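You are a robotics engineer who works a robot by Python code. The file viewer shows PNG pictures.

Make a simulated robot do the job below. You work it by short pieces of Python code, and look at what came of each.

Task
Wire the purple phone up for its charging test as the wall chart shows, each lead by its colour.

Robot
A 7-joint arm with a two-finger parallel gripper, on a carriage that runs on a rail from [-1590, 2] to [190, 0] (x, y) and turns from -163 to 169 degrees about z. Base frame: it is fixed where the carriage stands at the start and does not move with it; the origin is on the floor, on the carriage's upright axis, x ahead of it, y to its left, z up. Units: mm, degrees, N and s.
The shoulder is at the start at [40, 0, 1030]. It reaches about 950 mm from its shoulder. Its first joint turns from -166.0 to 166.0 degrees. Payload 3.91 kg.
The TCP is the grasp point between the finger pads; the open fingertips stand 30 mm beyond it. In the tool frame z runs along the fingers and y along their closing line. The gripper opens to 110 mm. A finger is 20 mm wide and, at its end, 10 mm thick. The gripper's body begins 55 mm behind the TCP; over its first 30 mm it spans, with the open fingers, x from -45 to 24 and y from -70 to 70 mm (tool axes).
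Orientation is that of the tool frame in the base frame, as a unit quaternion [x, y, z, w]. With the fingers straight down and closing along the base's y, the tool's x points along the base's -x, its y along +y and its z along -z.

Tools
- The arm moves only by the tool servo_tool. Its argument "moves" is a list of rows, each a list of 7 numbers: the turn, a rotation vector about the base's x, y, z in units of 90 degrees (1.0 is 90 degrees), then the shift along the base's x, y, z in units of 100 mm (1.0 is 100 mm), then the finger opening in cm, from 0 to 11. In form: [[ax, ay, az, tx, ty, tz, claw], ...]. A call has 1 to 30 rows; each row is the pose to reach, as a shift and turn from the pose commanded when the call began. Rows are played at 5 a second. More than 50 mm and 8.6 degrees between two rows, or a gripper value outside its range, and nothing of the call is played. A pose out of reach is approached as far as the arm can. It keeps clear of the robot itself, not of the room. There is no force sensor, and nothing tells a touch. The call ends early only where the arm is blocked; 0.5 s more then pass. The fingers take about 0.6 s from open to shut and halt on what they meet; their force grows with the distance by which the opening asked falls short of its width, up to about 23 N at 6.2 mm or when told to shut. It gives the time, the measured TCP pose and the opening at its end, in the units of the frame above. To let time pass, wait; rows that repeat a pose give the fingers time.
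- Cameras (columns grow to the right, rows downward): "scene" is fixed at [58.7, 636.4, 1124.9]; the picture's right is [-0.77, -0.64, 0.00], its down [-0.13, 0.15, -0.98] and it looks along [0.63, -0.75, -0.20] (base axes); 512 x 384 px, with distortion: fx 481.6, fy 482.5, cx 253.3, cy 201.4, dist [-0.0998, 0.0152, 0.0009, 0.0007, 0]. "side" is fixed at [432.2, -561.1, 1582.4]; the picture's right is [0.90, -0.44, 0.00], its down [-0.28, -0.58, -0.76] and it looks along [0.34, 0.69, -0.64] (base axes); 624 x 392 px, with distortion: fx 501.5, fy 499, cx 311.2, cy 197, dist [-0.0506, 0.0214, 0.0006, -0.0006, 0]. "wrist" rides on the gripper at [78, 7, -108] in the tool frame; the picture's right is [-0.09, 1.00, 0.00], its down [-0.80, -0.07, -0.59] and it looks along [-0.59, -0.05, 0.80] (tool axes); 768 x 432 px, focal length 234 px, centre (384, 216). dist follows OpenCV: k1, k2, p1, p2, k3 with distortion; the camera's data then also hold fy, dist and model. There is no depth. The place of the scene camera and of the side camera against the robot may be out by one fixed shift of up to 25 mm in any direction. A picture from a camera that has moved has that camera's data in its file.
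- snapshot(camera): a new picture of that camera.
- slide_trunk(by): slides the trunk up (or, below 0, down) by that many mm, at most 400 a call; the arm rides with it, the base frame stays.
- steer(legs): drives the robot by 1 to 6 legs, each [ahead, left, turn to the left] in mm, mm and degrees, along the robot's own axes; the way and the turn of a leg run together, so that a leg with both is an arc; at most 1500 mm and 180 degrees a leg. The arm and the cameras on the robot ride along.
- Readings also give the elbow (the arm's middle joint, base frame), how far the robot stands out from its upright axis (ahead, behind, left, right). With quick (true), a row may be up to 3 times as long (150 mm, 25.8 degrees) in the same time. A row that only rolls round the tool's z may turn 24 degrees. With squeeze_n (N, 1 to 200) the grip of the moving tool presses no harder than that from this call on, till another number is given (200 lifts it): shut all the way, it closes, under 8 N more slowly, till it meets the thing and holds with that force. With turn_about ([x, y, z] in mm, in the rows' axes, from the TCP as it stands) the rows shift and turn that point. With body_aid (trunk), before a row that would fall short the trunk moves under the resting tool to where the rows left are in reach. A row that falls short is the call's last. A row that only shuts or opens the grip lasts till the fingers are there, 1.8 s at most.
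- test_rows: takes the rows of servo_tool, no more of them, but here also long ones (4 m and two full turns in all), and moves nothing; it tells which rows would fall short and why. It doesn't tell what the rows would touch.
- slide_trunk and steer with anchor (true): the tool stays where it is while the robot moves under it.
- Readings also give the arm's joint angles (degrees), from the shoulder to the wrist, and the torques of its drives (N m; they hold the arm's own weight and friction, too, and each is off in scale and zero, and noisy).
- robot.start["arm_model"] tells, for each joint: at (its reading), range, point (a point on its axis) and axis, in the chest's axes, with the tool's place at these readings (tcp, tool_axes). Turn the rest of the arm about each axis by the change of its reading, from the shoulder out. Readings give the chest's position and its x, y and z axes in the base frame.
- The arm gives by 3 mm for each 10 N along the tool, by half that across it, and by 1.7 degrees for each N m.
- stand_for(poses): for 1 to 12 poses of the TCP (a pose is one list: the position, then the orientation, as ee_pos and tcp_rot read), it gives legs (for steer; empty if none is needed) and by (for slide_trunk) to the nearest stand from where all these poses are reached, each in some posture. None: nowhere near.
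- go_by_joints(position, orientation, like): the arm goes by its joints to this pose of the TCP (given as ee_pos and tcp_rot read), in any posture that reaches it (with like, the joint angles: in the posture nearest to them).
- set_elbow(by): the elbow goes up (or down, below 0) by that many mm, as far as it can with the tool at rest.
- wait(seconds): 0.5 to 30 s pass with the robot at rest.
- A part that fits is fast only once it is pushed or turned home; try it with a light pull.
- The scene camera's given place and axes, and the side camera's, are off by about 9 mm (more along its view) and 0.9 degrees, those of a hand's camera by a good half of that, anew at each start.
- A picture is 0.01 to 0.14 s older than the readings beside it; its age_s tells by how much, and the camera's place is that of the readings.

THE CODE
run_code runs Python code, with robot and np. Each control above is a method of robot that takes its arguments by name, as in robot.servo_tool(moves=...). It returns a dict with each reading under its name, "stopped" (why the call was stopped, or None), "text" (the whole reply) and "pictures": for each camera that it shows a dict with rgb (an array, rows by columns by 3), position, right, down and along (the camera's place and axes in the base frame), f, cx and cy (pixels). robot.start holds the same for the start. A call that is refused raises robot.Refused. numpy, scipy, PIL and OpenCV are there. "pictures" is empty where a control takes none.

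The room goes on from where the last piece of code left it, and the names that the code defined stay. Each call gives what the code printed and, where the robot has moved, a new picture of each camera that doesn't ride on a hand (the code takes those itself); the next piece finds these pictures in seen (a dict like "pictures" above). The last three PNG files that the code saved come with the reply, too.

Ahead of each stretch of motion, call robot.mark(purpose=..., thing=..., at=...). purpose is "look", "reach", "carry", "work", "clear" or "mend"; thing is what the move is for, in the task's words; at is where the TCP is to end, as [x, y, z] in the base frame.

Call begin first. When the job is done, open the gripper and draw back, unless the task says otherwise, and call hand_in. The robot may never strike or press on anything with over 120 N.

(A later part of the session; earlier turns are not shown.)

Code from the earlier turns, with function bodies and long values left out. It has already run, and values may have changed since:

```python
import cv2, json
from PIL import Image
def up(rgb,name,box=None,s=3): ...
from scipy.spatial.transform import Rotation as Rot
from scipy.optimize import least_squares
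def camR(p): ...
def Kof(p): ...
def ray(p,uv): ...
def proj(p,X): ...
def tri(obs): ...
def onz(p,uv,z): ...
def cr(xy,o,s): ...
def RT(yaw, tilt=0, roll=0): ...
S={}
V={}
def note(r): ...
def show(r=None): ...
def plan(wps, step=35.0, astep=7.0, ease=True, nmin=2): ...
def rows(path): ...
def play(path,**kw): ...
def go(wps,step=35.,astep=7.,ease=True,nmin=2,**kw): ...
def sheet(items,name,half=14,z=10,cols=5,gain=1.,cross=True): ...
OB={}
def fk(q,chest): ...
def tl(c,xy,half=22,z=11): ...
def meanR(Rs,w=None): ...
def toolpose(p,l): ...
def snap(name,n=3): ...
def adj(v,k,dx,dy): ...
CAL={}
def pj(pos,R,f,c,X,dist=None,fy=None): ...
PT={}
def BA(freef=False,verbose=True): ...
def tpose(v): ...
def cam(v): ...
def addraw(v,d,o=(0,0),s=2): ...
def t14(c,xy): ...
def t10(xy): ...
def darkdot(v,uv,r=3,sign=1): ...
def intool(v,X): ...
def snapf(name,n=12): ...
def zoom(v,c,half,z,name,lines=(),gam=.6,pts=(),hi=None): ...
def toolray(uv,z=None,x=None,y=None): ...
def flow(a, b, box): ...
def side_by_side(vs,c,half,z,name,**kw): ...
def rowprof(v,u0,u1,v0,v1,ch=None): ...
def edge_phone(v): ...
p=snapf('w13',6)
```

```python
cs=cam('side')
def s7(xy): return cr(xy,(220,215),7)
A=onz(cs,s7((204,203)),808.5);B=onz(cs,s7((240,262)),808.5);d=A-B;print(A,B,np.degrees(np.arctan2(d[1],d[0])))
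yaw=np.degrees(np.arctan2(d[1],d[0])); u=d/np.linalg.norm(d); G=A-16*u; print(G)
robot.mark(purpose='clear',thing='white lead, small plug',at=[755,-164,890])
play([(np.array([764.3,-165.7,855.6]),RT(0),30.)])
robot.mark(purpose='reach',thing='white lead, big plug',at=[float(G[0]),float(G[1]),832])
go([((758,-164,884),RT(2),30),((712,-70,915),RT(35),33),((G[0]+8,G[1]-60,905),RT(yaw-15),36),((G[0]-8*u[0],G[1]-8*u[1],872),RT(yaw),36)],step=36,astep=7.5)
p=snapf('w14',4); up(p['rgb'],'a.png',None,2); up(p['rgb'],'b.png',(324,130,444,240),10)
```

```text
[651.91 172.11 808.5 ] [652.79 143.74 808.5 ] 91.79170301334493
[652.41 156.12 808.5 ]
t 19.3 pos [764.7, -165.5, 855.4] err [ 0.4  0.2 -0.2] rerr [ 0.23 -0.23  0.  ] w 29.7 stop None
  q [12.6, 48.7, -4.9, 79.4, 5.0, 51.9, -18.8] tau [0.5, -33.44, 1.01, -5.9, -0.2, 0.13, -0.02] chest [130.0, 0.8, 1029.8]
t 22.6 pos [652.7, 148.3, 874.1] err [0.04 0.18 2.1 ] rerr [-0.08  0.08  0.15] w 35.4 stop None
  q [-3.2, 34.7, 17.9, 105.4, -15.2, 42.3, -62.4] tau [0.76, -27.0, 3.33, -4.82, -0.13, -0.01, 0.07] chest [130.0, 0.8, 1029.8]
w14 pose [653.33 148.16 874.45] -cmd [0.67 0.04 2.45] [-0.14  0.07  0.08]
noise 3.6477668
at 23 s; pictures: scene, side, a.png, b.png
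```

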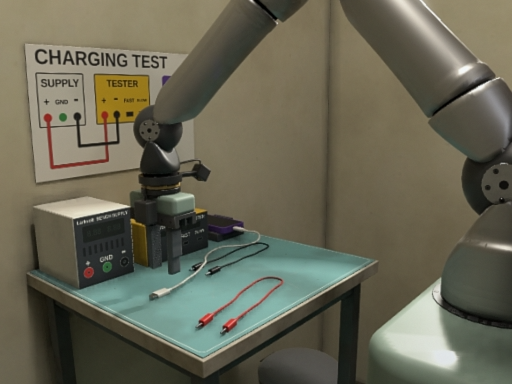

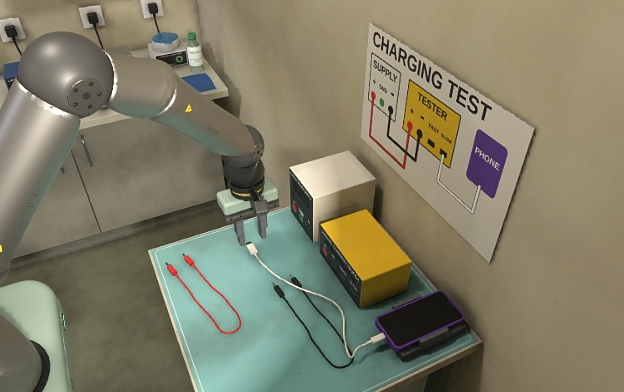

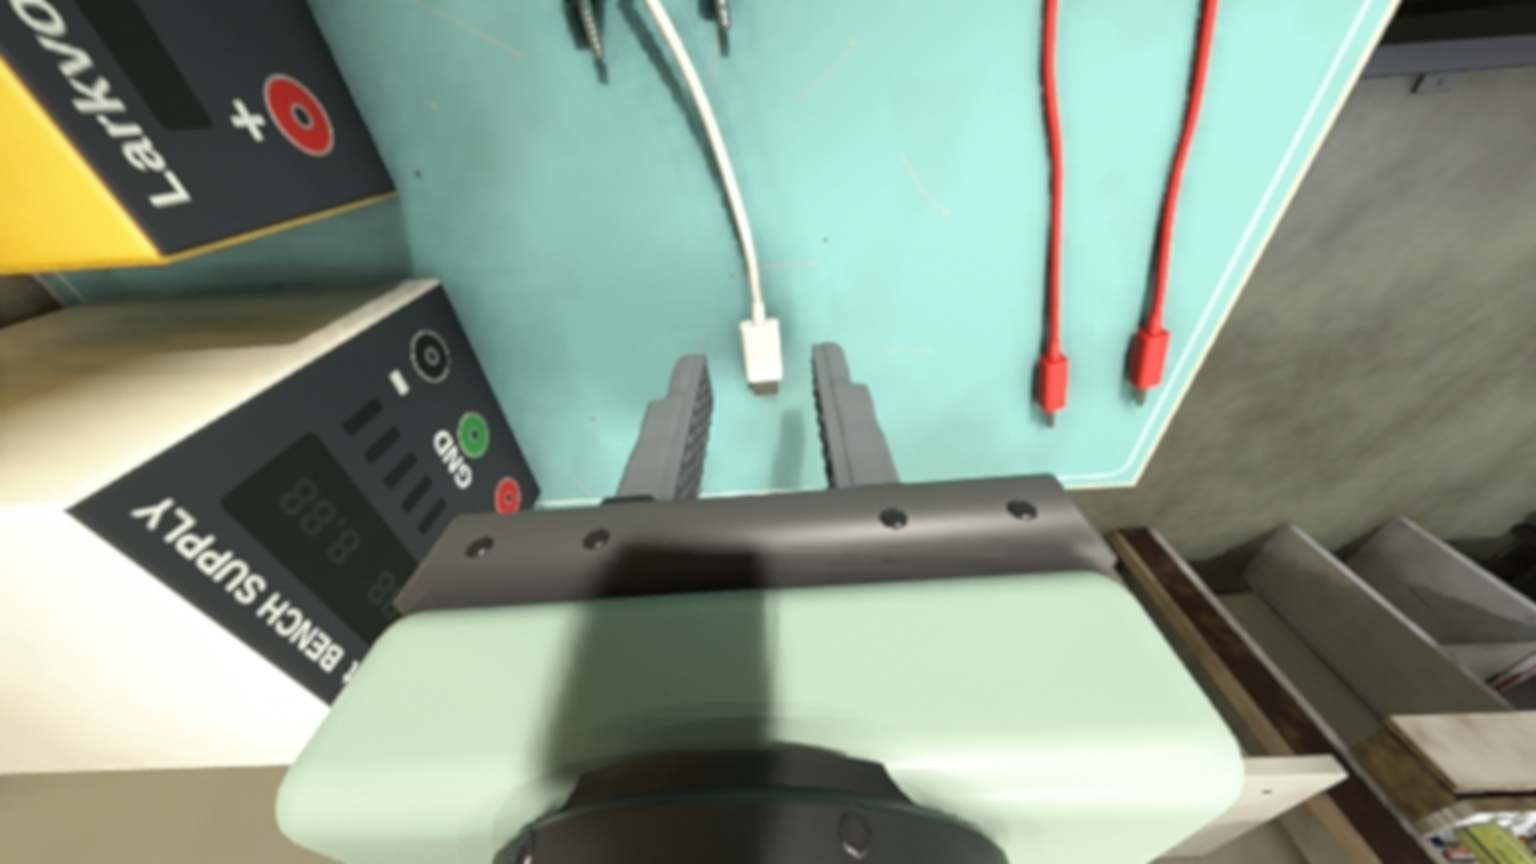

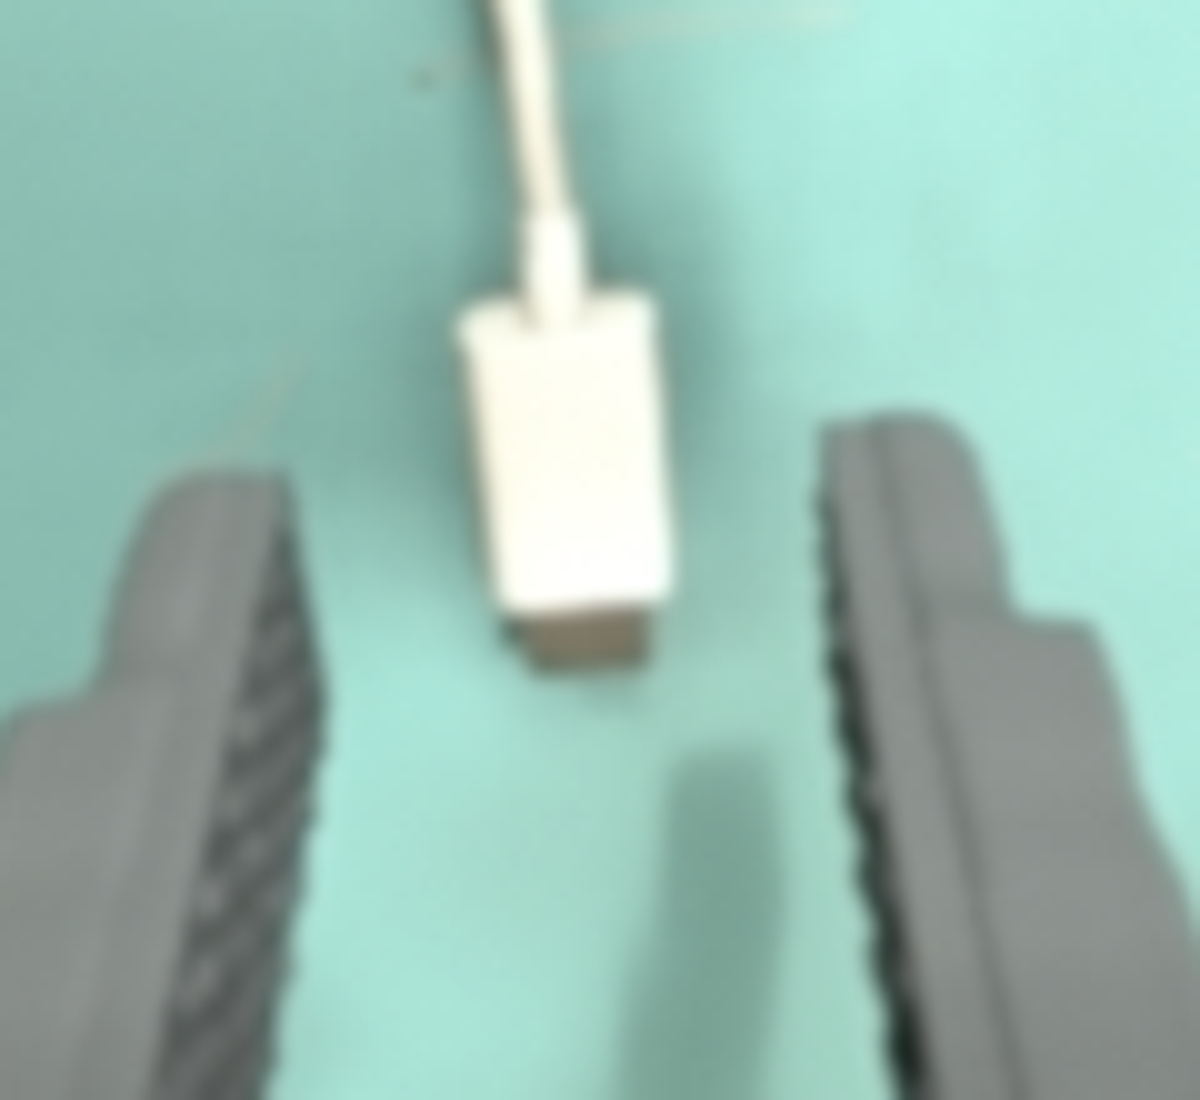

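```python
V['scene14']=seen['scene'];V['side14']=seen['side']
addraw('w14',{'T+':(298.5,115),'S-':(431,356),'Sg':(473,435),'dot1':(418,174),'dot2':(826,240),'redA':(1053,381),'redB':(1150,358),'table+':(1137,486),'sup_tf-':(62,511),'tes_tf+':(162,261)})
for k in('dot1','dot2'): OB[('w14',k)]=darkdot('w14',OB[('w14',k)],2)
sheet([(v,uv,k) for (v,k),uv in OB.items() if v=='w14'][:5],'a.png',half=26,z=6,cols=5,gain='auto')
BA(verbose=False)
for k in('port','Ts','Tf','T-','T+','S-','S+','dot1','dot2'): print(k,PT[k])
c=cam('w14')
Q={nm:onz(c,t10(xy),z) for nm,xy,z in (('FL',(497,618),808.5),('FR',(676,600),808.5),('RL',(458,308),801),('RR',(654,288),801),('tipL',(530,676),806.7),('tipR',(650,668),806.7))}
for k,v in Q.items(): print(k,v)
Fm=(Q['FL']+Q['FR'])/2;Rm=(Q['RL']+Q['RR'])/2;d=Fm-Rm;print(Fm,Rm,np.degrees(np.arctan2(d[1],d[0])))
def boxlines(c0,ax,x0,x1,w,h,col):
    ax=np.array(ax,float);ax/=np.linalg.norm(ax);l=np.cross([0,0,1],ax);l/=np.linalg.norm(l);n=np.cross(ax,l)
    P=lambda a,b,c_:c0+ax*a+l*b*w/2+n*c_*h/2
    L=[([P(a,-1,-1),P(a,1,-1),P(a,1,1),P(a,-1,1),P(a,-1,-1)],col) for a in(x0,x1)]
    return L+[([P(x0,b,c_),P(x1,b,c_)],col) for b in(-1,1) for c_ in(-1,1)]
ax=[d[0],d[1],0];c0=np.array([Fm[0],Fm[1],804.5]);LL=boxlines(c0,ax,-28,0,16,8,(255,0,0))+boxlines(c0,ax,0,9,12,4.5,(0,0,255))
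zoom('scene14',(161,293),(22,14),26,'b.png',lines=LL,gam=1)
```

```text
cost 26.840067942964456 n 424 he [ 5.29  2.65 -8.61 -0.08 -0.04  0.51] sd [0.51 0.29 0.93 0.11 0.08 0.08] extra [ 0.   -0.48  0.69  0.1 ]
scene [-9.99  0.03 -2.13 -0.58 -0.07  0.42] side [ 2.98 -9.7   3.28  0.02  0.09 -0.05]
big: [('scene', 'tes_tf+', [-1.9, 0.1]), ('scene', 'blkB', [-0.6, -1.0]), ('side', 'tes_bf-', [-0.8, 1.0]), ('w2', 'table+', [1.6, -0.4]), ('w2', 'redA', [-0.9, -0.7]), ('w2', 'redB', [-0.8, -1.1])]
port [ 779.84 -165.68  827.3 ]
Ts [779.39 -53.62 828.2 ]
Tf [779.73 -12.46 827.8 ]
T- [779.98  28.37 828.12]
T+ [780.06  64.21 828.22]
S- [780.17 141.54 827.8 ]
S+ [780.41 217.33 828.01]
dot1 [771.86  83.57 800.85]
dot2 [625.93 115.39 800.35]
FL [661.27 172.92 808.5 ]
FR [645.11 172.12 808.5 ]
RL [662.51 146.45 801.  ]
RR [645.61 145.74 801.  ]
tipL [658.93 180.36 806.7 ]
tipR [647.81 180.22 806.7 ]
[653.19 172.52 808.5 ] [654.06 146.09 801.  ] 91.87917528582557
at 23 s; pictures: a.png, b.png
```

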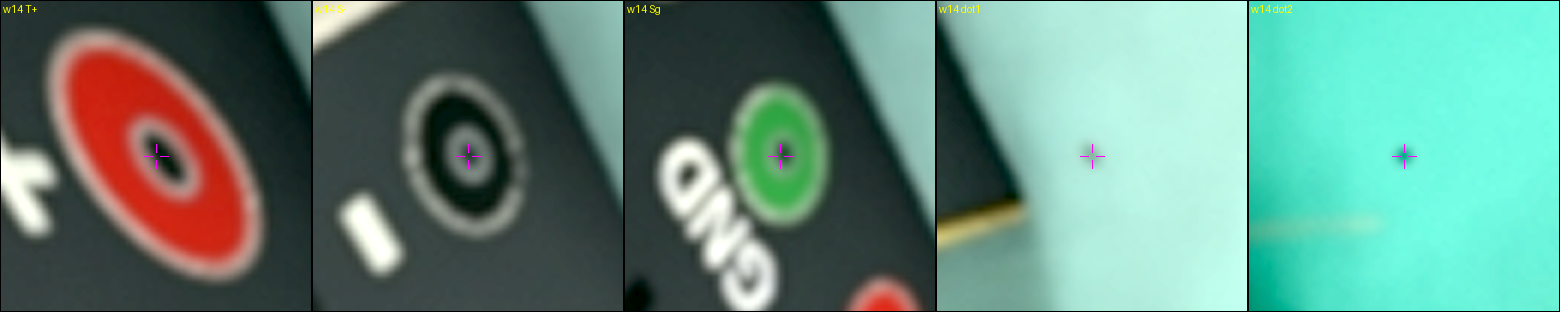

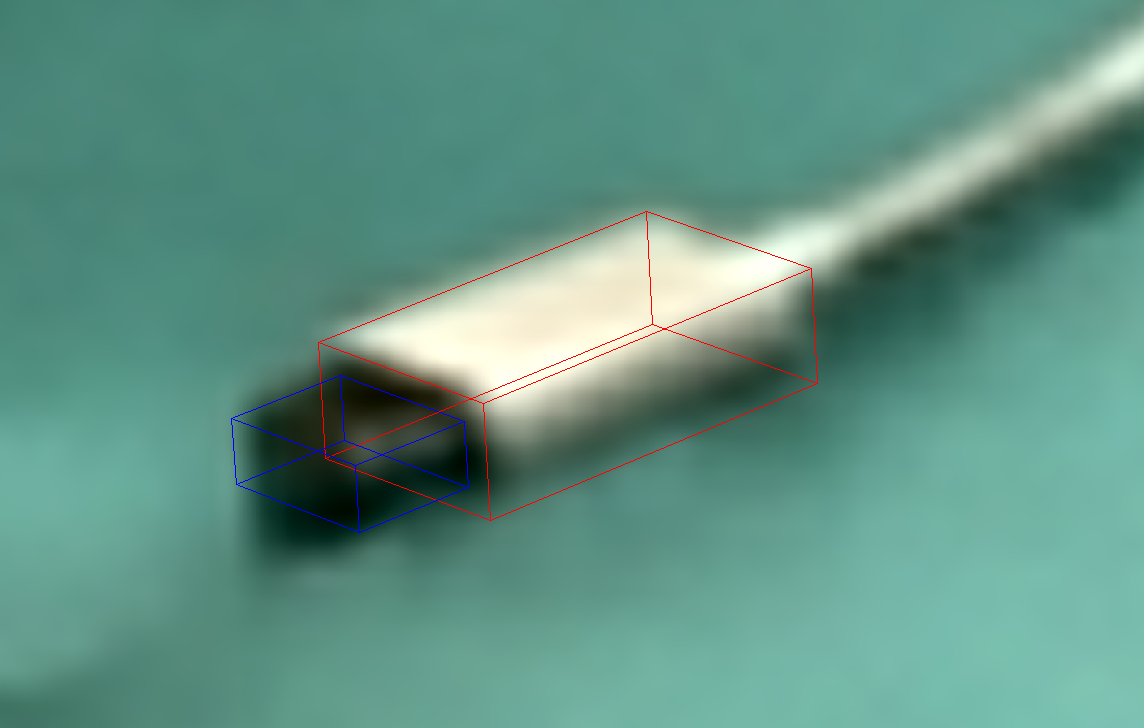

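```python
adj('w14','T+',1.2,.4);adj('w14','S-',.1,-.1);adj('w14','Sg',.1,-.2)
robot.mark(purpose='reach',thing='white lead, big plug',at=[653.6,157,832])
go([((653.2,156,846),RT(91.9),32),((653.3,156.9,830.6),RT(91.9),30)],step=14)
p=snapf('w15',4)
play([(S['cp'],S['cR'],0.)])
p=snapf('w16',4)
side_by_side(['w15','w16'],(382,190),(28,36),13,'a.png',gam=1)
```

```text
t 24.1 pos [654.2, 155.7, 832.7] err [ 0.9 -1.2  2.1] rerr [-0.   -0.   -0.12] w 30.0 stop None
  q [-5.3, 39.6, 16.3, 105.2, -17.0, 37.7, -60.1] tau [0.07, -26.02, 3.35, -3.56, -0.16, 0.07, 0.04] chest [130.0, 0.8, 1029.8]
w15 pose [654.78 156.45 832.52] -cmd [ 1.48 -0.45  1.92] [-0.04  0.02 -0.19]
noise 7.5655775
t 24.7 pos [654.5, 155.9, 832.9] err [ 1.2 -1.   2.3] rerr [ 0.   -0.16 -0.12] w 14.9 stop None
  q [-5.5, 39.5, 16.2, 105.3, -17.1, 37.4, -60.0] tau [-1.0, -25.23, 4.06, -2.96, 0.11, 0.24, 0.07] chest [130.1, 0.7, 1029.8]
w16 pose [654.54 155.84 832.57] -cmd [ 1.24 -1.06  1.97] [-0.06 -0.15 -0.19]
noise 6.6342516
at 25 s; pictures: scene, side, a.png
```

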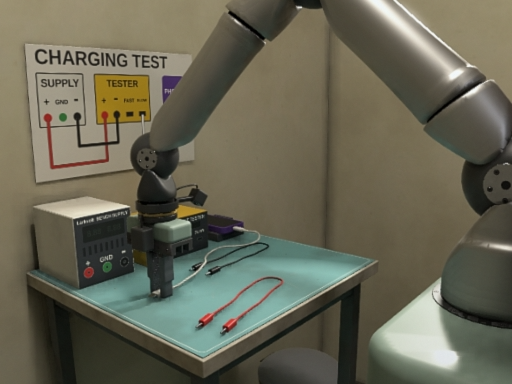

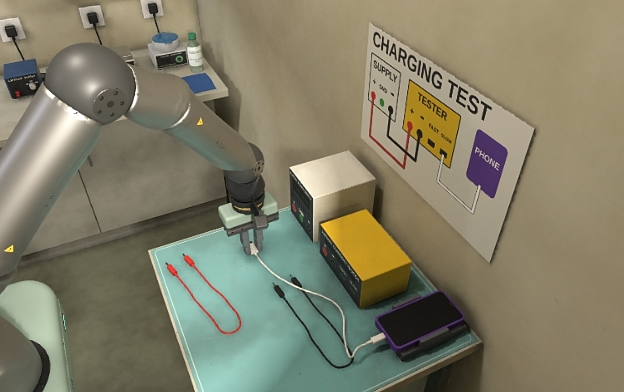

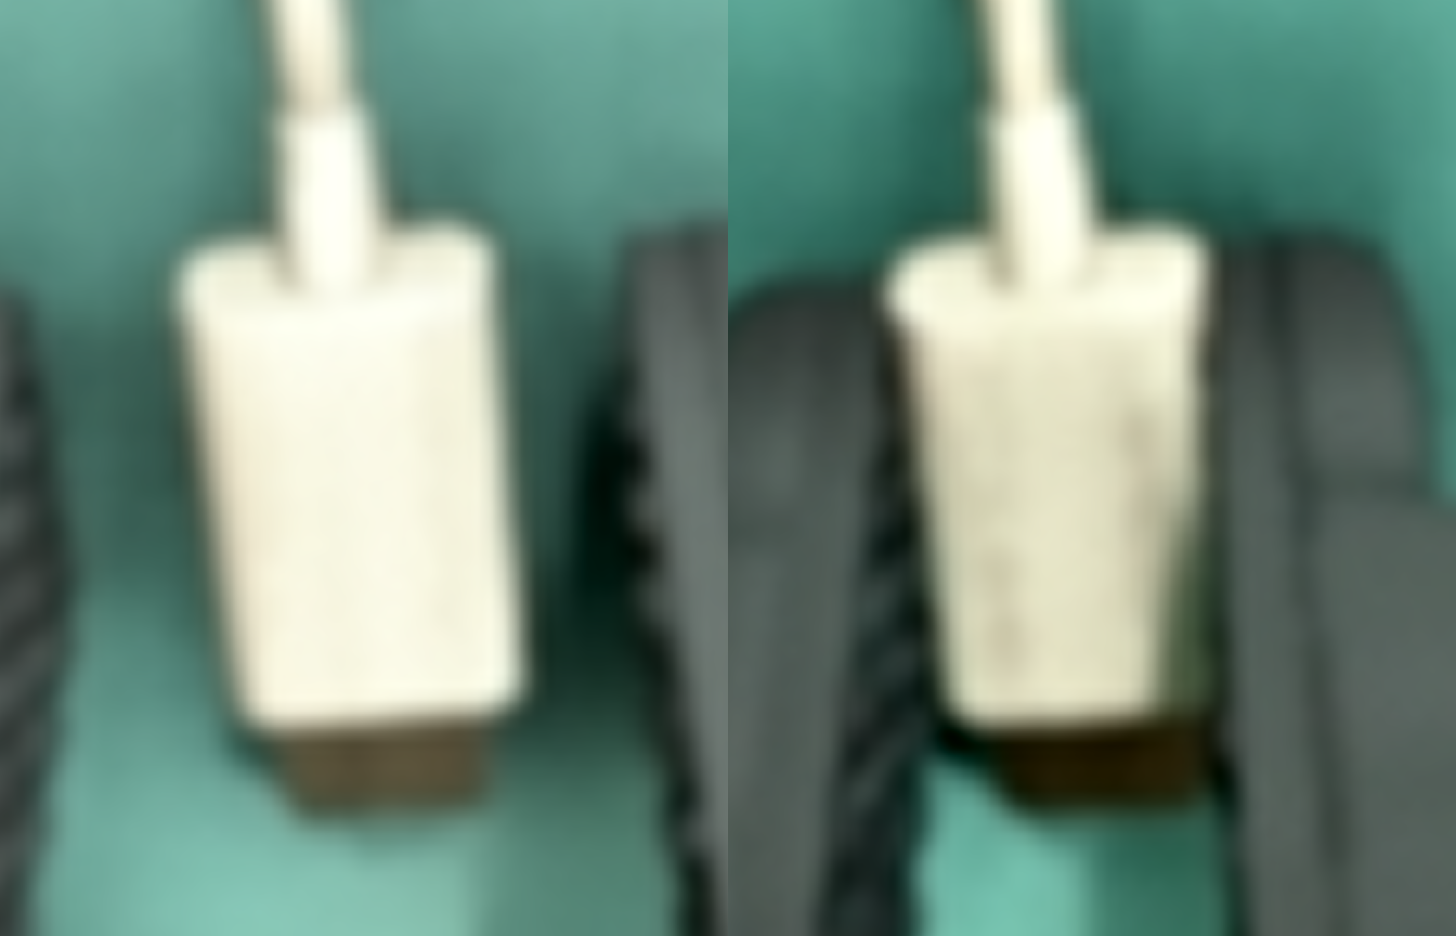

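```python
def t13(xy,off=728): return (382+(xy[0]-off-364)/13,190+(xy[1]-468)/13)
print('tip',toolray(t13((1112,812)),z=25.8),'front',toolray(t13((1092,727)),z=24),'rear',toolray(t13((1048,240)),z=32))
robot.mark(purpose='carry',thing='white lead, big plug to the SLOW socket',at=[749,-53.5,856])
go([((652,153,862),RT(90),0),((640,85,900),RT(60),0),((655,-15,900),RT(20),0),((715,-50,868),RT(2),0),((748.5,-53.6,855.4),RT(0),0)],step=28,astep=6.5)
p=snapf('w17',10); up(p['rgb'],'a.png',None,2); zoom('w17',(383,200),(30,36),14,'b.png')
```

```text
tip [-24.01   0.24  25.8 ] front [-16.58  -0.19  24.  ] rear [ 9.77  0.04 32.  ]
t 28.7 pos [747.2, -55.6, 855.2] err [-1.3 -2.  -0.2] rerr [ 0.   -0.34  0.23] w 14.9 stop None
  q [2.6, 43.9, -4.0, 89.1, 3.9, 46.8, -8.4] tau [0.35, -32.14, 1.32, -5.18, -0.12, -0.03, -0.03] chest [130.0, 0.8, 1029.8]
w17 pose [747.35 -54.71 855.16] -cmd [-1.15 -1.11 -0.24] [-0.01 -0.31  0.15]
noise 4.195475
at 29 s; pictures: scene, side, a.png, b.png
```

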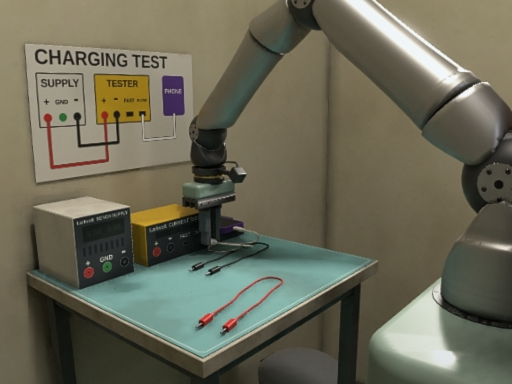

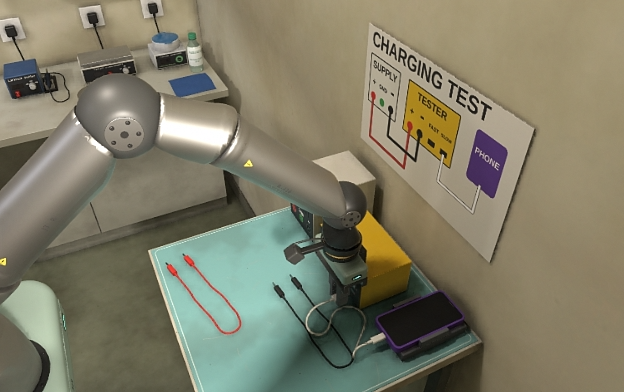

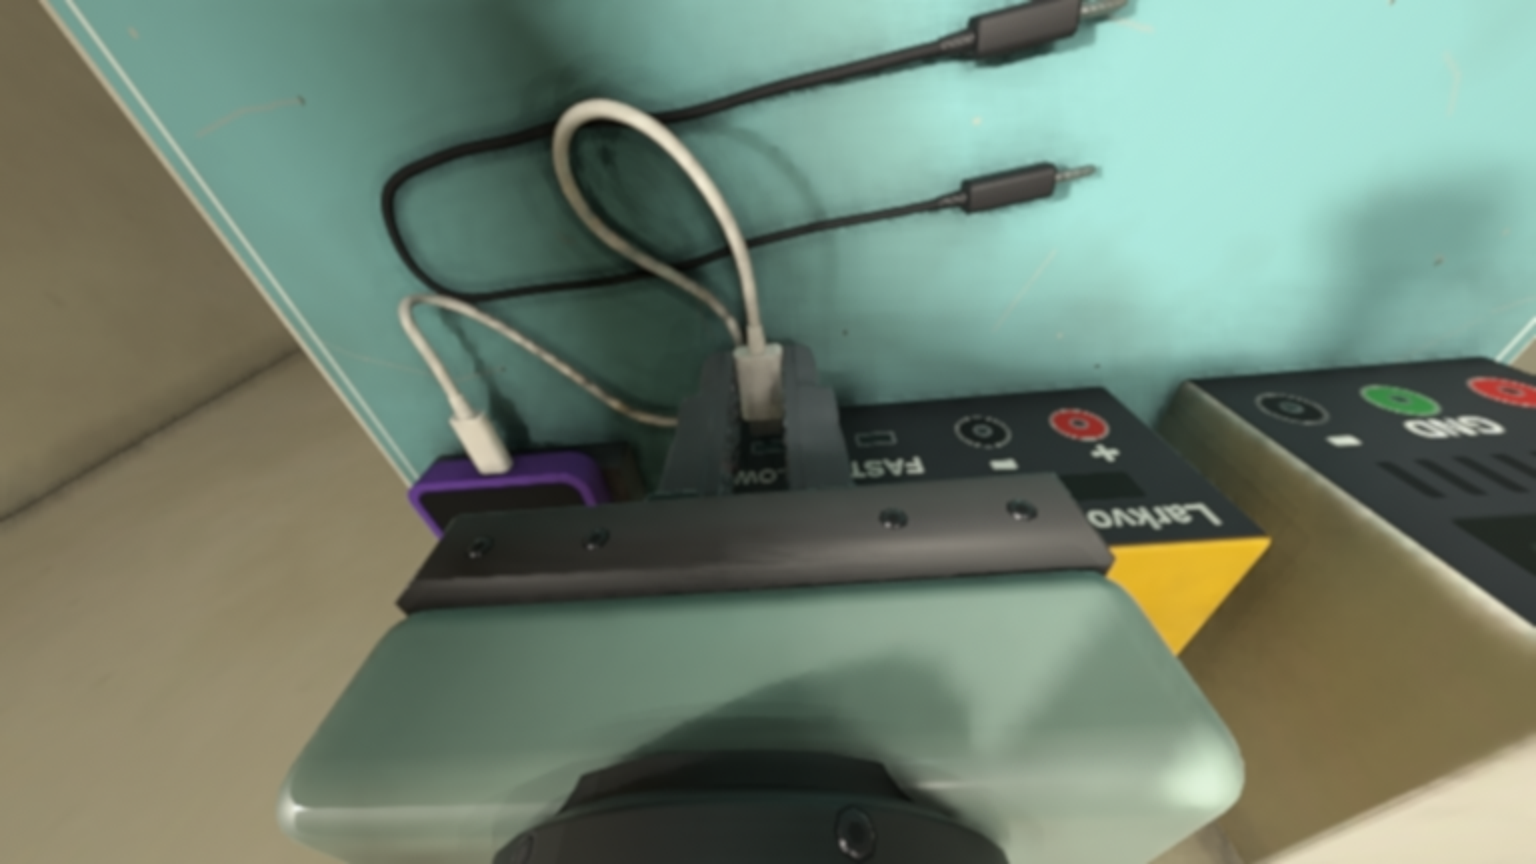

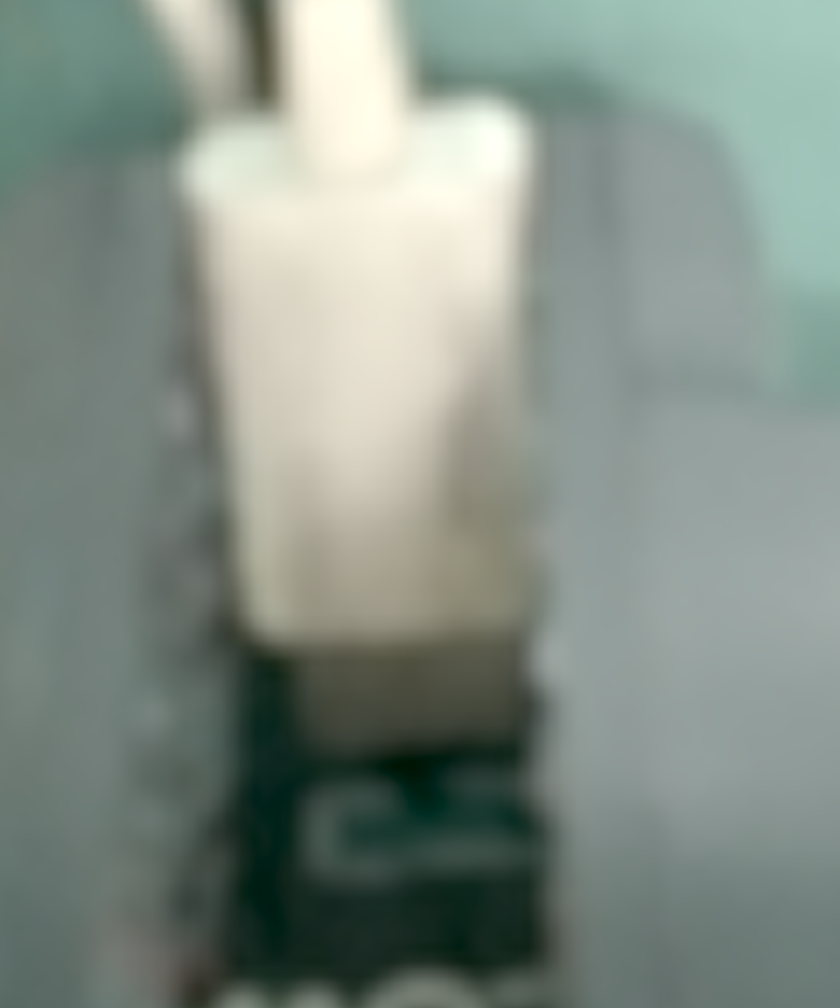

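```python
def panelpatch(v,X,half=(14,14),s=10,xp=None):
    # the panel round X, straightened: right = -y, down = -z
    c=cam(v); yy,zz=np.meshgrid(X[1]-(np.arange(2*half[0]*s)+.5-half[0]*s)/s,X[2]-(np.arange(2*half[1]*s)+.5-half[1]*s)/s)
    Pn=np.stack([np.full_like(yy,X[0]),yy,zz],-1).reshape(-1,3); uv=proj(c,Pn).reshape(*yy.shape,2).astype(np.float32)
    return cv2.remap(V[v].get('rgbf',V[v]['rgb']).astype(np.float32),uv[...,0],uv[...,1],cv2.INTER_CUBIC)
def symcentre(v,k,half=(13,13),s=6,rad=11.5,rect=None):
    # centre of point symmetry of a socket, as a picture point
    X=PT[k].copy()
    for it in range(2):
        g=panelpatch(v,X,(half[0]+3,half[1]+3),s); m=3*s; T=g[m:-m,m:-m][::-1,::-1].copy()
        yy,xx=np.mgrid[:T.shape[0],:T.shape[1]]; dy=(yy+.5)/s-half[1]; dx=(xx+.5)/s-half[0]
        mask=((abs(dx)<rect[0])&(abs(dy)<rect[1])) if rect else (dx**2+dy**2<rad**2)
        r=cv2.matchTemplate(g,T,cv2.TM_CCOEFF_NORMED,mask=np.repeat(mask[...,None],3,2).astype(np.float32)); j,i=np.unravel_index(np.nanargmax(r),r.shape)
        X=X+[0,-(i-m)/s/2,-(j-m)/s/2]
    return tuple(proj(cam(v),X)),np.nanmax(r),X-PT[k]
def addsock(v,ks):
    for k in ks:
        uv,q,d=symcentre(v,k,rect=(9,4.5) if k in('Ts','Tf') else None); print(v,k,np.array(uv),round(float(q),2),d, np.array(OB.get((v,k),uv))-uv)
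        if q>.6: OB[(v,k)]=uv
def adddots(v,ks):
    for k in ks: OB[(v,k)]=darkdot(v,proj(cam(v),PT[k]),3)
addsock('w17',['Tf','T-','T+','S-','Sg']); adddots('w17',['dot1','dot4','dot5'])
addsock('w14',['T+','S-','Sg']);addsock('w9',['Ts','Tf','T-','T+']);addsock('w8',['Ts','Tf','T+','S-','Sg','S+']);addsock('w7',['Ts']);addsock('w5',['S-','Sg']);addsock('w4',['S-','Sg','S+']);addsock('w3',['T+','T-','Tf','Ts'])
BA(verbose=False)
for k in('port','Ts','Tf','T-','T+','S-','Sg','S+','dot1','dot2','dot4'): print(k,PT[k])
print(tpose('w17')[0],'Ts in tool',intool('w17',PT['Ts']))
t,R=tpose('w17'); ax=R.apply([-1,0,0]); c0=t+R.apply([-16.5,0,28])
LL=boxlines(c0,ax,-26.3,0,16,8,(255,0,0))+boxlines(c0,ax,0,8,12,4.5,(0,100,255))+boxlines(PT['Ts'],[1,0,0],0,0,14,6.5,(0,255,0))
zoom('w17',(383,205),(24,26),22,'b.png',lines=LL,hi=110)
ims=[panelpatch(v,PT['Ts'],(12,8),20) for v in('w7','w8','w9','w11','w17')]
Image.fromarray(np.clip(np.vstack([(i-i.min())*255/(np.percentile(i,97)-i.min()) for i in ims]),0,255).astype(np.uint8)).save('a.png')
```

```text
w17 Tf [437.41 218.91] 0.37 [ 0.   -0.5  -0.75] [0. 0.]
w17 T- [490.82 215.14] 0.93 [ 0.   -0.42 -1.08] [0. 0.]
w17 T+ [538.97 211.64] 0.89 [ 0.   -0.17 -1.17] [0. 0.]
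w17 S- [645.13 203.65] 0.91 [ 0.   -0.33 -0.92] [0. 0.]
w17 Sg [699.19 199.57] 0.91 [ 0.    0.   -1.25] [0. 0.]
w14 T+ [150.17  57.8 ] 0.94 [ 0.    0.33 -0.42] [ 0.03 -0.15]
w14 S- [215.19 177.69] 0.84 [ 0.   -0.08  0.  ] [ 0.16 -0.04]
w14 Sg [236.42 217.08] 0.8 [ 0.    0.08 -0.08] [-0.07 -0.03]
w9 Ts [531.86 205.07] 0.89 [ 0.   -0.08  0.  ] [ 0.09 -0.12]
w9 Tf [588.73 200.54] 0.93 [0. 0. 0.] [0.02 0.11]
w9 T- [646.85 196.27] 0.81 [ 0.    0.   -0.17] [0.3  0.08]
w9 T+ [699.38 192.23] 0.89 [ 0.    0.17 -0.17] [ 0.07 -0.08]
w8 Ts [432.39 230.37] 0.86 [ 0.   -0.08  0.  ] [-0.04  0.08]
w8 Tf [475.2  231.88] 0.78 [ 0.   -0.17  0.17] [0.05 0.07]
w8 T+ [553.93 234.7 ] 0.91 [ 0.    0.08 -0.25] [0.02 0.05]
w8 S- [631.03 237.23] 0.75 [ 0.   -0.08  0.08] [-0.08  0.02]
w8 Sg [668.24 238.41] 0.87 [ 0.    0.17 -0.25] [0.01 0.04]
w8 S+ [705.17 239.74] 0.86 [ 0.    0.33 -0.25] [0.08 0.01]
w7 Ts [308.36 209.49] 0.82 [ 0.    0.17 -0.25] [-0.11 -0.14]
w5 S- [263.95 140.6 ] 0.8 [ 0.   -0.08  0.17] [ 0.2  -0.05]
w5 Sg [272.9  201.34] 0.83 [0.   0.   0.17] [ 0.25 -0.09]
w4 S- [289.92 140.83] 0.42 [ 0.    0.08 -0.42] [-0.07  0.22]
w4 Sg [295.93 186.65] 0.72 [0.   0.17 0.17] [-0.08 -0.3 ]
w4 S+ [300.83 222.77] 0.85 [0.   0.17 0.25] [-0.08 -0.32]
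w3 T+ [295.03 181.57] 0.78 [ 0.    0.33 -0.17] [-0.28 -0.32]
w3 T- [274.59 153.59] 0.26 [ 0.    0.08 -0.58] [-0.44  0.46]
w3 Tf [246.78 115.77] 0.75 [ 0.   -0.33 -0.33] [0.47 0.38]
w3 Ts [212.67  70.03] 0.84 [0. 0. 0.] [-0.22  0.12]
cost 27.061485361430684 n 444 he [ 5.24  2.63 -8.77 -0.04 -0.04  0.53] sd [0.46 0.27 0.9  0.1  0.08 0.08] extra [ 0.   -0.48  0.71  0.1 ]
scene [-10.28   1.3   -1.01  -0.62  -0.03   0.35] side [  2.81 -10.24   3.58   0.03   0.1   -0.02]
big: [('scene', 'tes_tf+', [-1.9, 0.1]), ('scene', 'blkB', [-0.6, -1.0]), ('side', 'tes_bf-', [-0.8, 1.0]), ('w2', 'table+', [1.6, -0.4]), ('w2', 'redA', [-0.9, -0.8]), ('w2', 'redB', [-0.8, -1.1])]
port [ 779.67 -165.79  827.3 ]
Ts [779.38 -53.71 828.02]
Tf [779.51 -12.84 827.93]
T- [780.02  28.27 827.81]
T+ [780.16  64.45 827.78]
S- [780.25 141.51 827.73]
Sg [780.36 179.49 827.75]
S+ [780.56 217.61 827.76]
dot1 [771.84  83.44 800.75]
dot2 [625.88 115.33 800.45]
dot4 [746.52 -21.12 801.04]
[747.44 -54.41 855.68] Ts in tool [-31.79   0.6   27.84]
at 29 s; pictures: b.png, a.png
```

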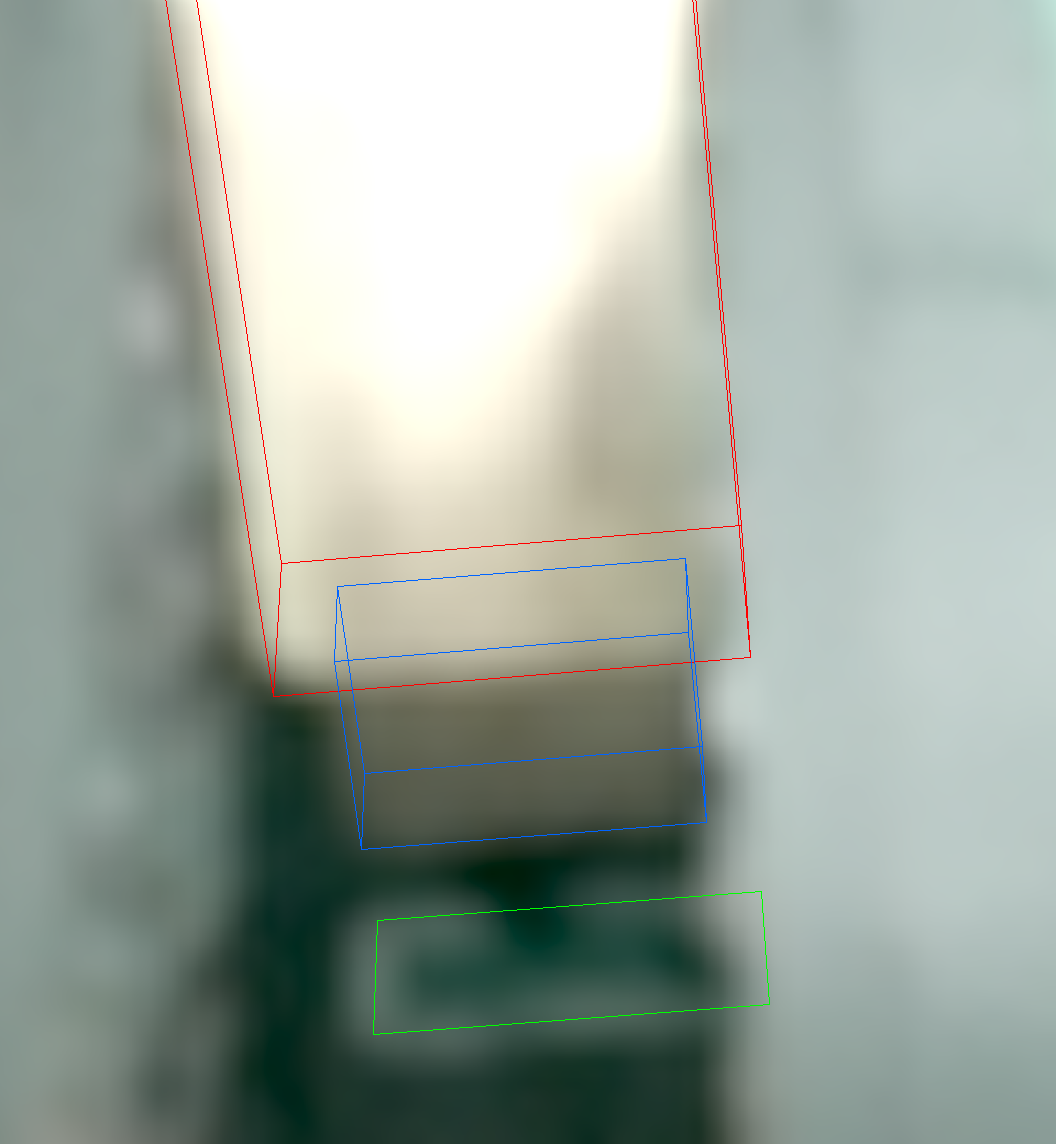

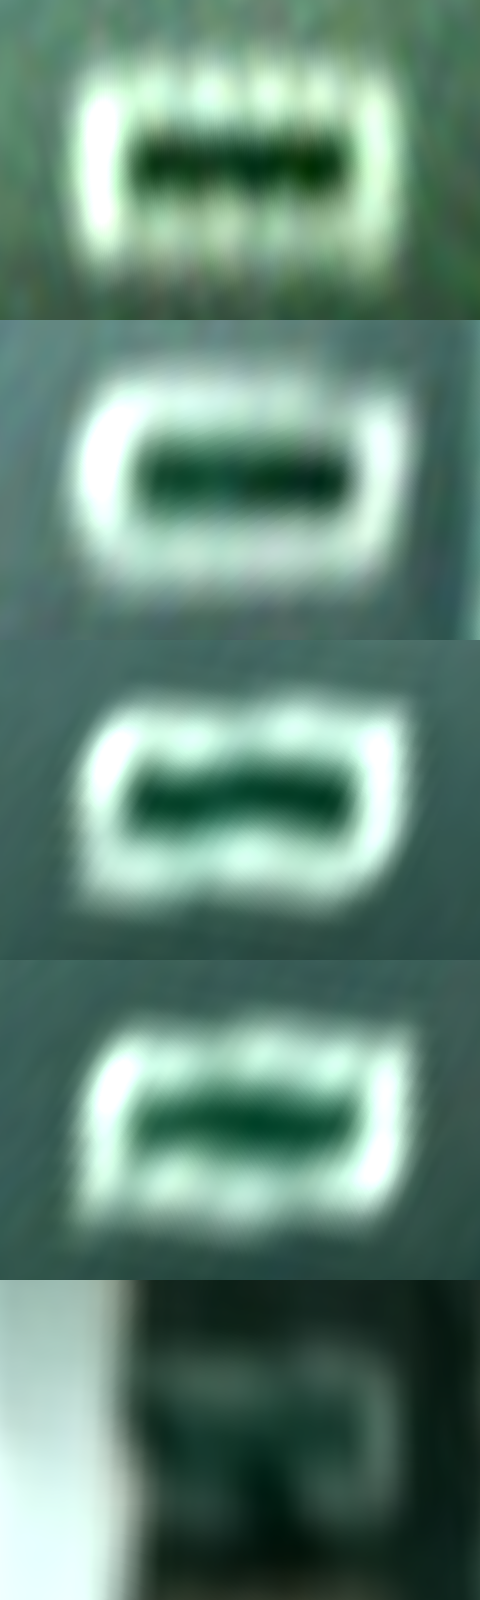

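```python
def locate(v,ks=('Tf','T-','T+','S-','Sg','S+','Ts'),dots=('dot1','dot2','dot4','dot5')):
    # tool pose of a new view from the known sockets and specks, with the readings as a prior
    CAL['TP'].pop(v,None); ob=[]
    for k in ks:
        uv=proj(cam(v),PT[k])
        if not(15<uv[0]<753 and 10<uv[1]<240-(uv[0]-384)*.07-2) or 325<uv[0]<432: continue
        uv,q,d=symcentre(v,k,rect=(9,4.5) if k in('Ts','Tf') else None)
        if q>.7: ob.append((k,uv,.3))
    for k in dots:
        uv=proj(cam(v),PT[k])
        if 8<uv[0]<760 and 8<uv[1]<225 and not(325<uv[0]<432 and uv[1]>165): ob.append((k,darkdot(v,uv,3),.5))
    X=np.array([PT[o[0]] for o in ob]);U=np.array([o[1] for o in ob]);sg=np.array([o[2] for o in ob])[:,None]
    def un(d): return V[v]['mp']+d[:3],Rot.from_rotvec(d[3:],degrees=True)*V[v]['mR']
    def res(d):
        t,R=un(d); e=pj(t+R.apply(CAL['he'][0]),R*CAL['he'][1],CAL['f'],np.array([383.5,215.5]),X)-U
        return np.concatenate([(e/sg).ravel(),d[:3]/.45,d[3:]/.08])
    o=least_squares(res,np.zeros(6),loss='soft_l1',f_scale=1.5); CAL['TP'][v]=un(o.x)
    print(v,'located',un(o.x)[0],'d',o.x,[a[0] for a in ob],'cost',round(o.cost,1))
robot.mark(purpose='work',thing='white lead, big plug into the SLOW socket',at=[762.8,-53.7,856])
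go([(S['cp']+[5.5,.5,0],RT(0),0)],step=3,ease=False)
p=snapf('w18',8); locate('w18'); print('Ts in tool',intool('w18',PT['Ts']))
def ovA(v):
    t,R=tpose(v); ax=R.apply([-1,0,0]); c0=t+R.apply([-16.5,0,28])
    return boxlines(c0,ax,-26.3,0,16,8,(255,0,0))+boxlines(c0,ax,0,8,12,4.5,(0,100,255))+boxlines(PT['Ts'],[1,0,0],0,0,14,6.5,(0,255,0))
zoom('w18',(383,205),(24,26),18,'b.png',lines=ovA('w18'),hi=110)
```

```text
t 29.3 pos [753.2, -53.9, 854.8] err [-0.8 -0.8 -0.6] rerr [ 0.   -0.23  0.23] w 14.9 stop None
  q [2.6, 44.6, -4.0, 87.7, 3.9, 47.6, -8.3] tau [0.42, -31.89, 1.22, -5.57, -0.15, -0.03, 0.0] chest [130.1, 0.8, 1029.8]
w18 pose [752.53 -54.11 854.97] -cmd [-1.47 -1.01 -0.43] [ 0.04 -0.18  0.22]
noise 3.08162
w18 located [752.85 -53.89 855.49] d [ 0.32  0.22  0.52 -0.   -0.   -0.05] ['T-', 'T+', 'S-', 'Sg', 'dot1', 'dot4', 'dot5'] cost 1.7
Ts in tool [-26.44   0.08  27.56]
at 29 s; pictures: scene, side, b.png
```

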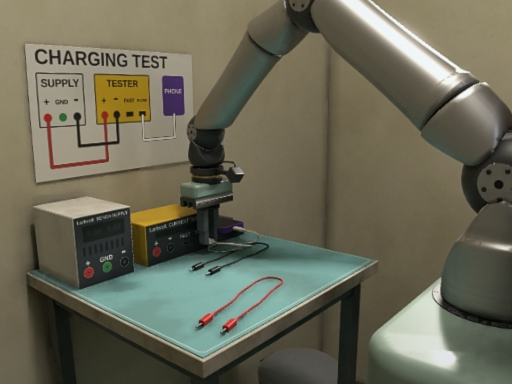

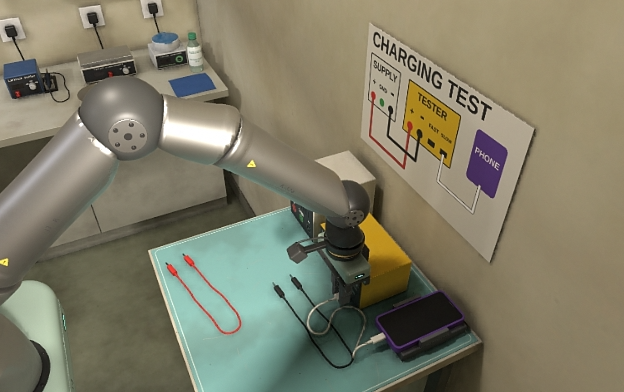

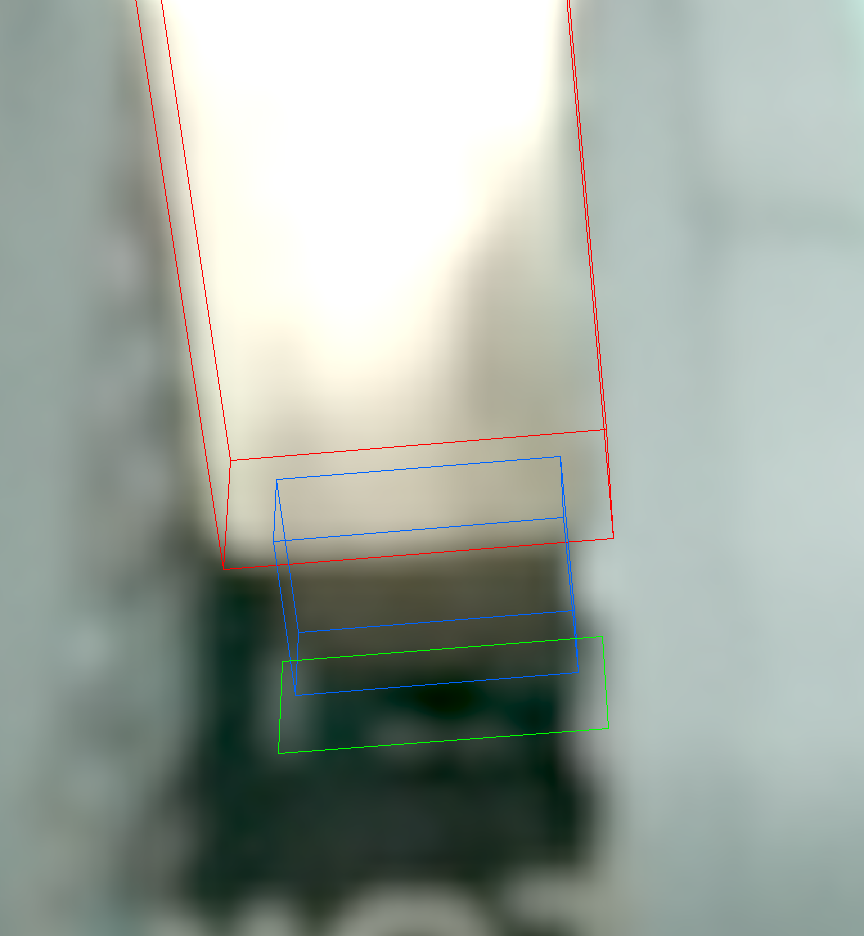

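```python
go([(S['cp']+[9,0,.3],RT(0),0)],step=3,ease=False)
p=snapf('w19',8); locate('w19'); print('Ts in tool',intool('w19',PT['Ts']))
zoom('w19',(383,200),(24,32),16,'b.png',lines=ovA('w19'),hi=130)
```

```text
t 30.3 pos [759.8, -54.2, 856.3] err [-3.2 -1.1  0.6] rerr [0.   0.46 0.34] w 14.9 stop None
  q [2.5, 45.7, -4.1, 85.4, 3.8, 49.4, -8.0] tau [-0.55, -35.37, 1.65, -8.72, 0.16, -1.65, 0.02] chest [129.6, 0.8, 1029.8]
w19 pose [759.64 -53.52 855.73] -cmd [-3.36 -0.42  0.03] [0.01 0.4  0.18]
noise 5.376961
w19 located [759.29 -53.6  855.98] d [-0.35 -0.08  0.25 -0.03  0.02 -0.03] ['T+', 'S-', 'Sg', 'dot1', 'dot4', 'dot5'] cost 1.0
Ts in tool [-20.29  -0.16  27.82]
at 30 s; pictures: scene, side, b.png
```

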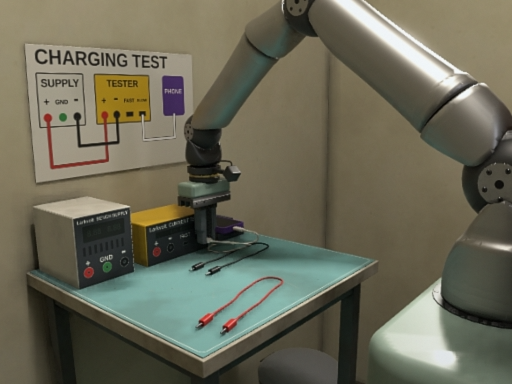

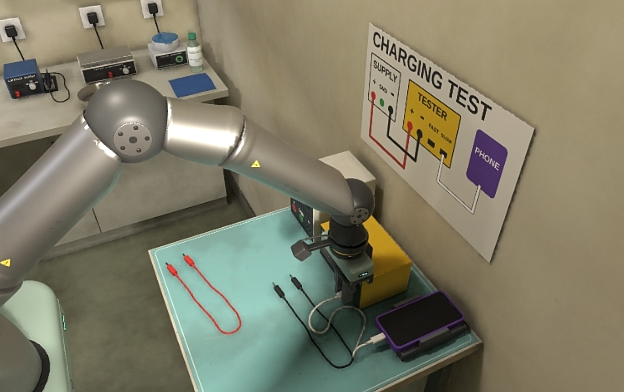

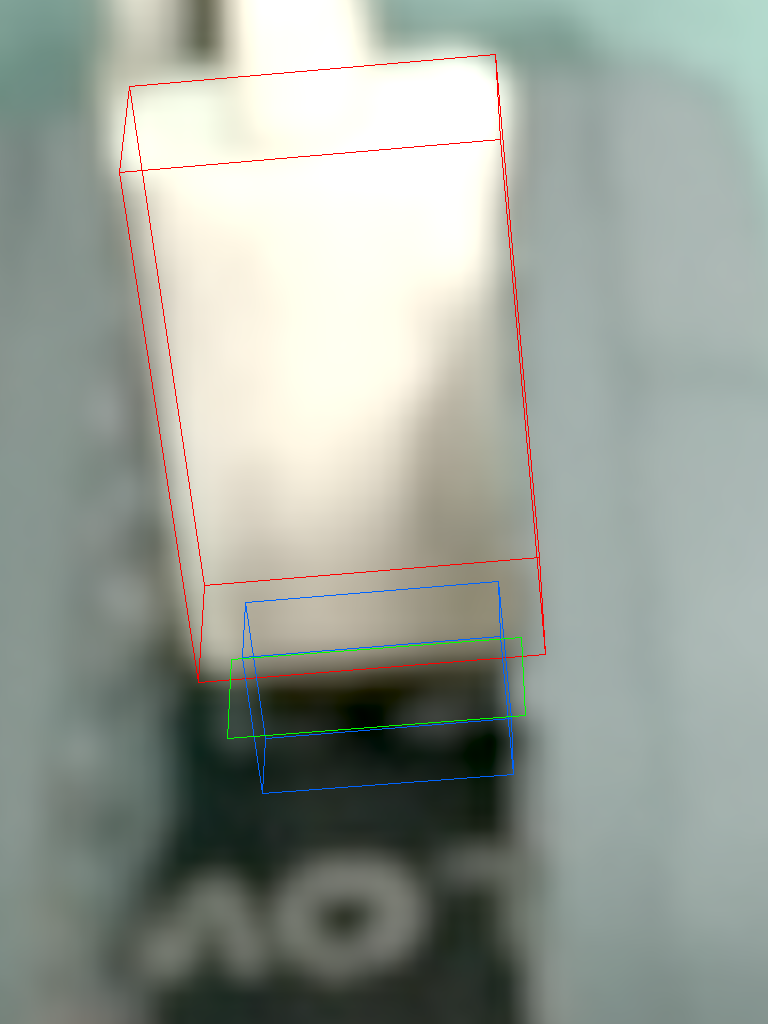

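```python
go([(S['cp']+[6.5,0,0],RT(0),0)],step=2.5,ease=False)
p=snapf('w20',8); locate('w20'); print('Ts in tool',intool('w20',PT['Ts']))
zoom('w20',(383,200),(24,32),16,'b.png',lines=ovA('w20'),hi=130)
```

```text
t 31.2 pos [765.5, -54.2, 855.8] err [-4.  -1.1  0.1] rerr [0.   0.57 0.23] w 14.9 stop None
  q [2.4, 46.4, -4.1, 84.0, 3.7, 50.2, -7.8] tau [-0.77, -35.53, 2.09, -9.05, 0.26, -2.0, 0.06] chest [129.5, 0.7, 1029.8]
w20 pose [764.85 -53.76 856.09] -cmd [-4.65 -0.66  0.39] [0.02 0.54 0.18]
noise 2.6018229
w20 located [764.45 -53.62 855.88] d [-0.4   0.14 -0.21 -0.07  0.02 -0.05] ['T-', 'T+', 'S-', 'Sg', 'dot1', 'dot4', 'dot5'] cost 1.5
Ts in tool [-15.19  -0.1   27.72]
at 31 s; pictures: scene, side, b.png
```

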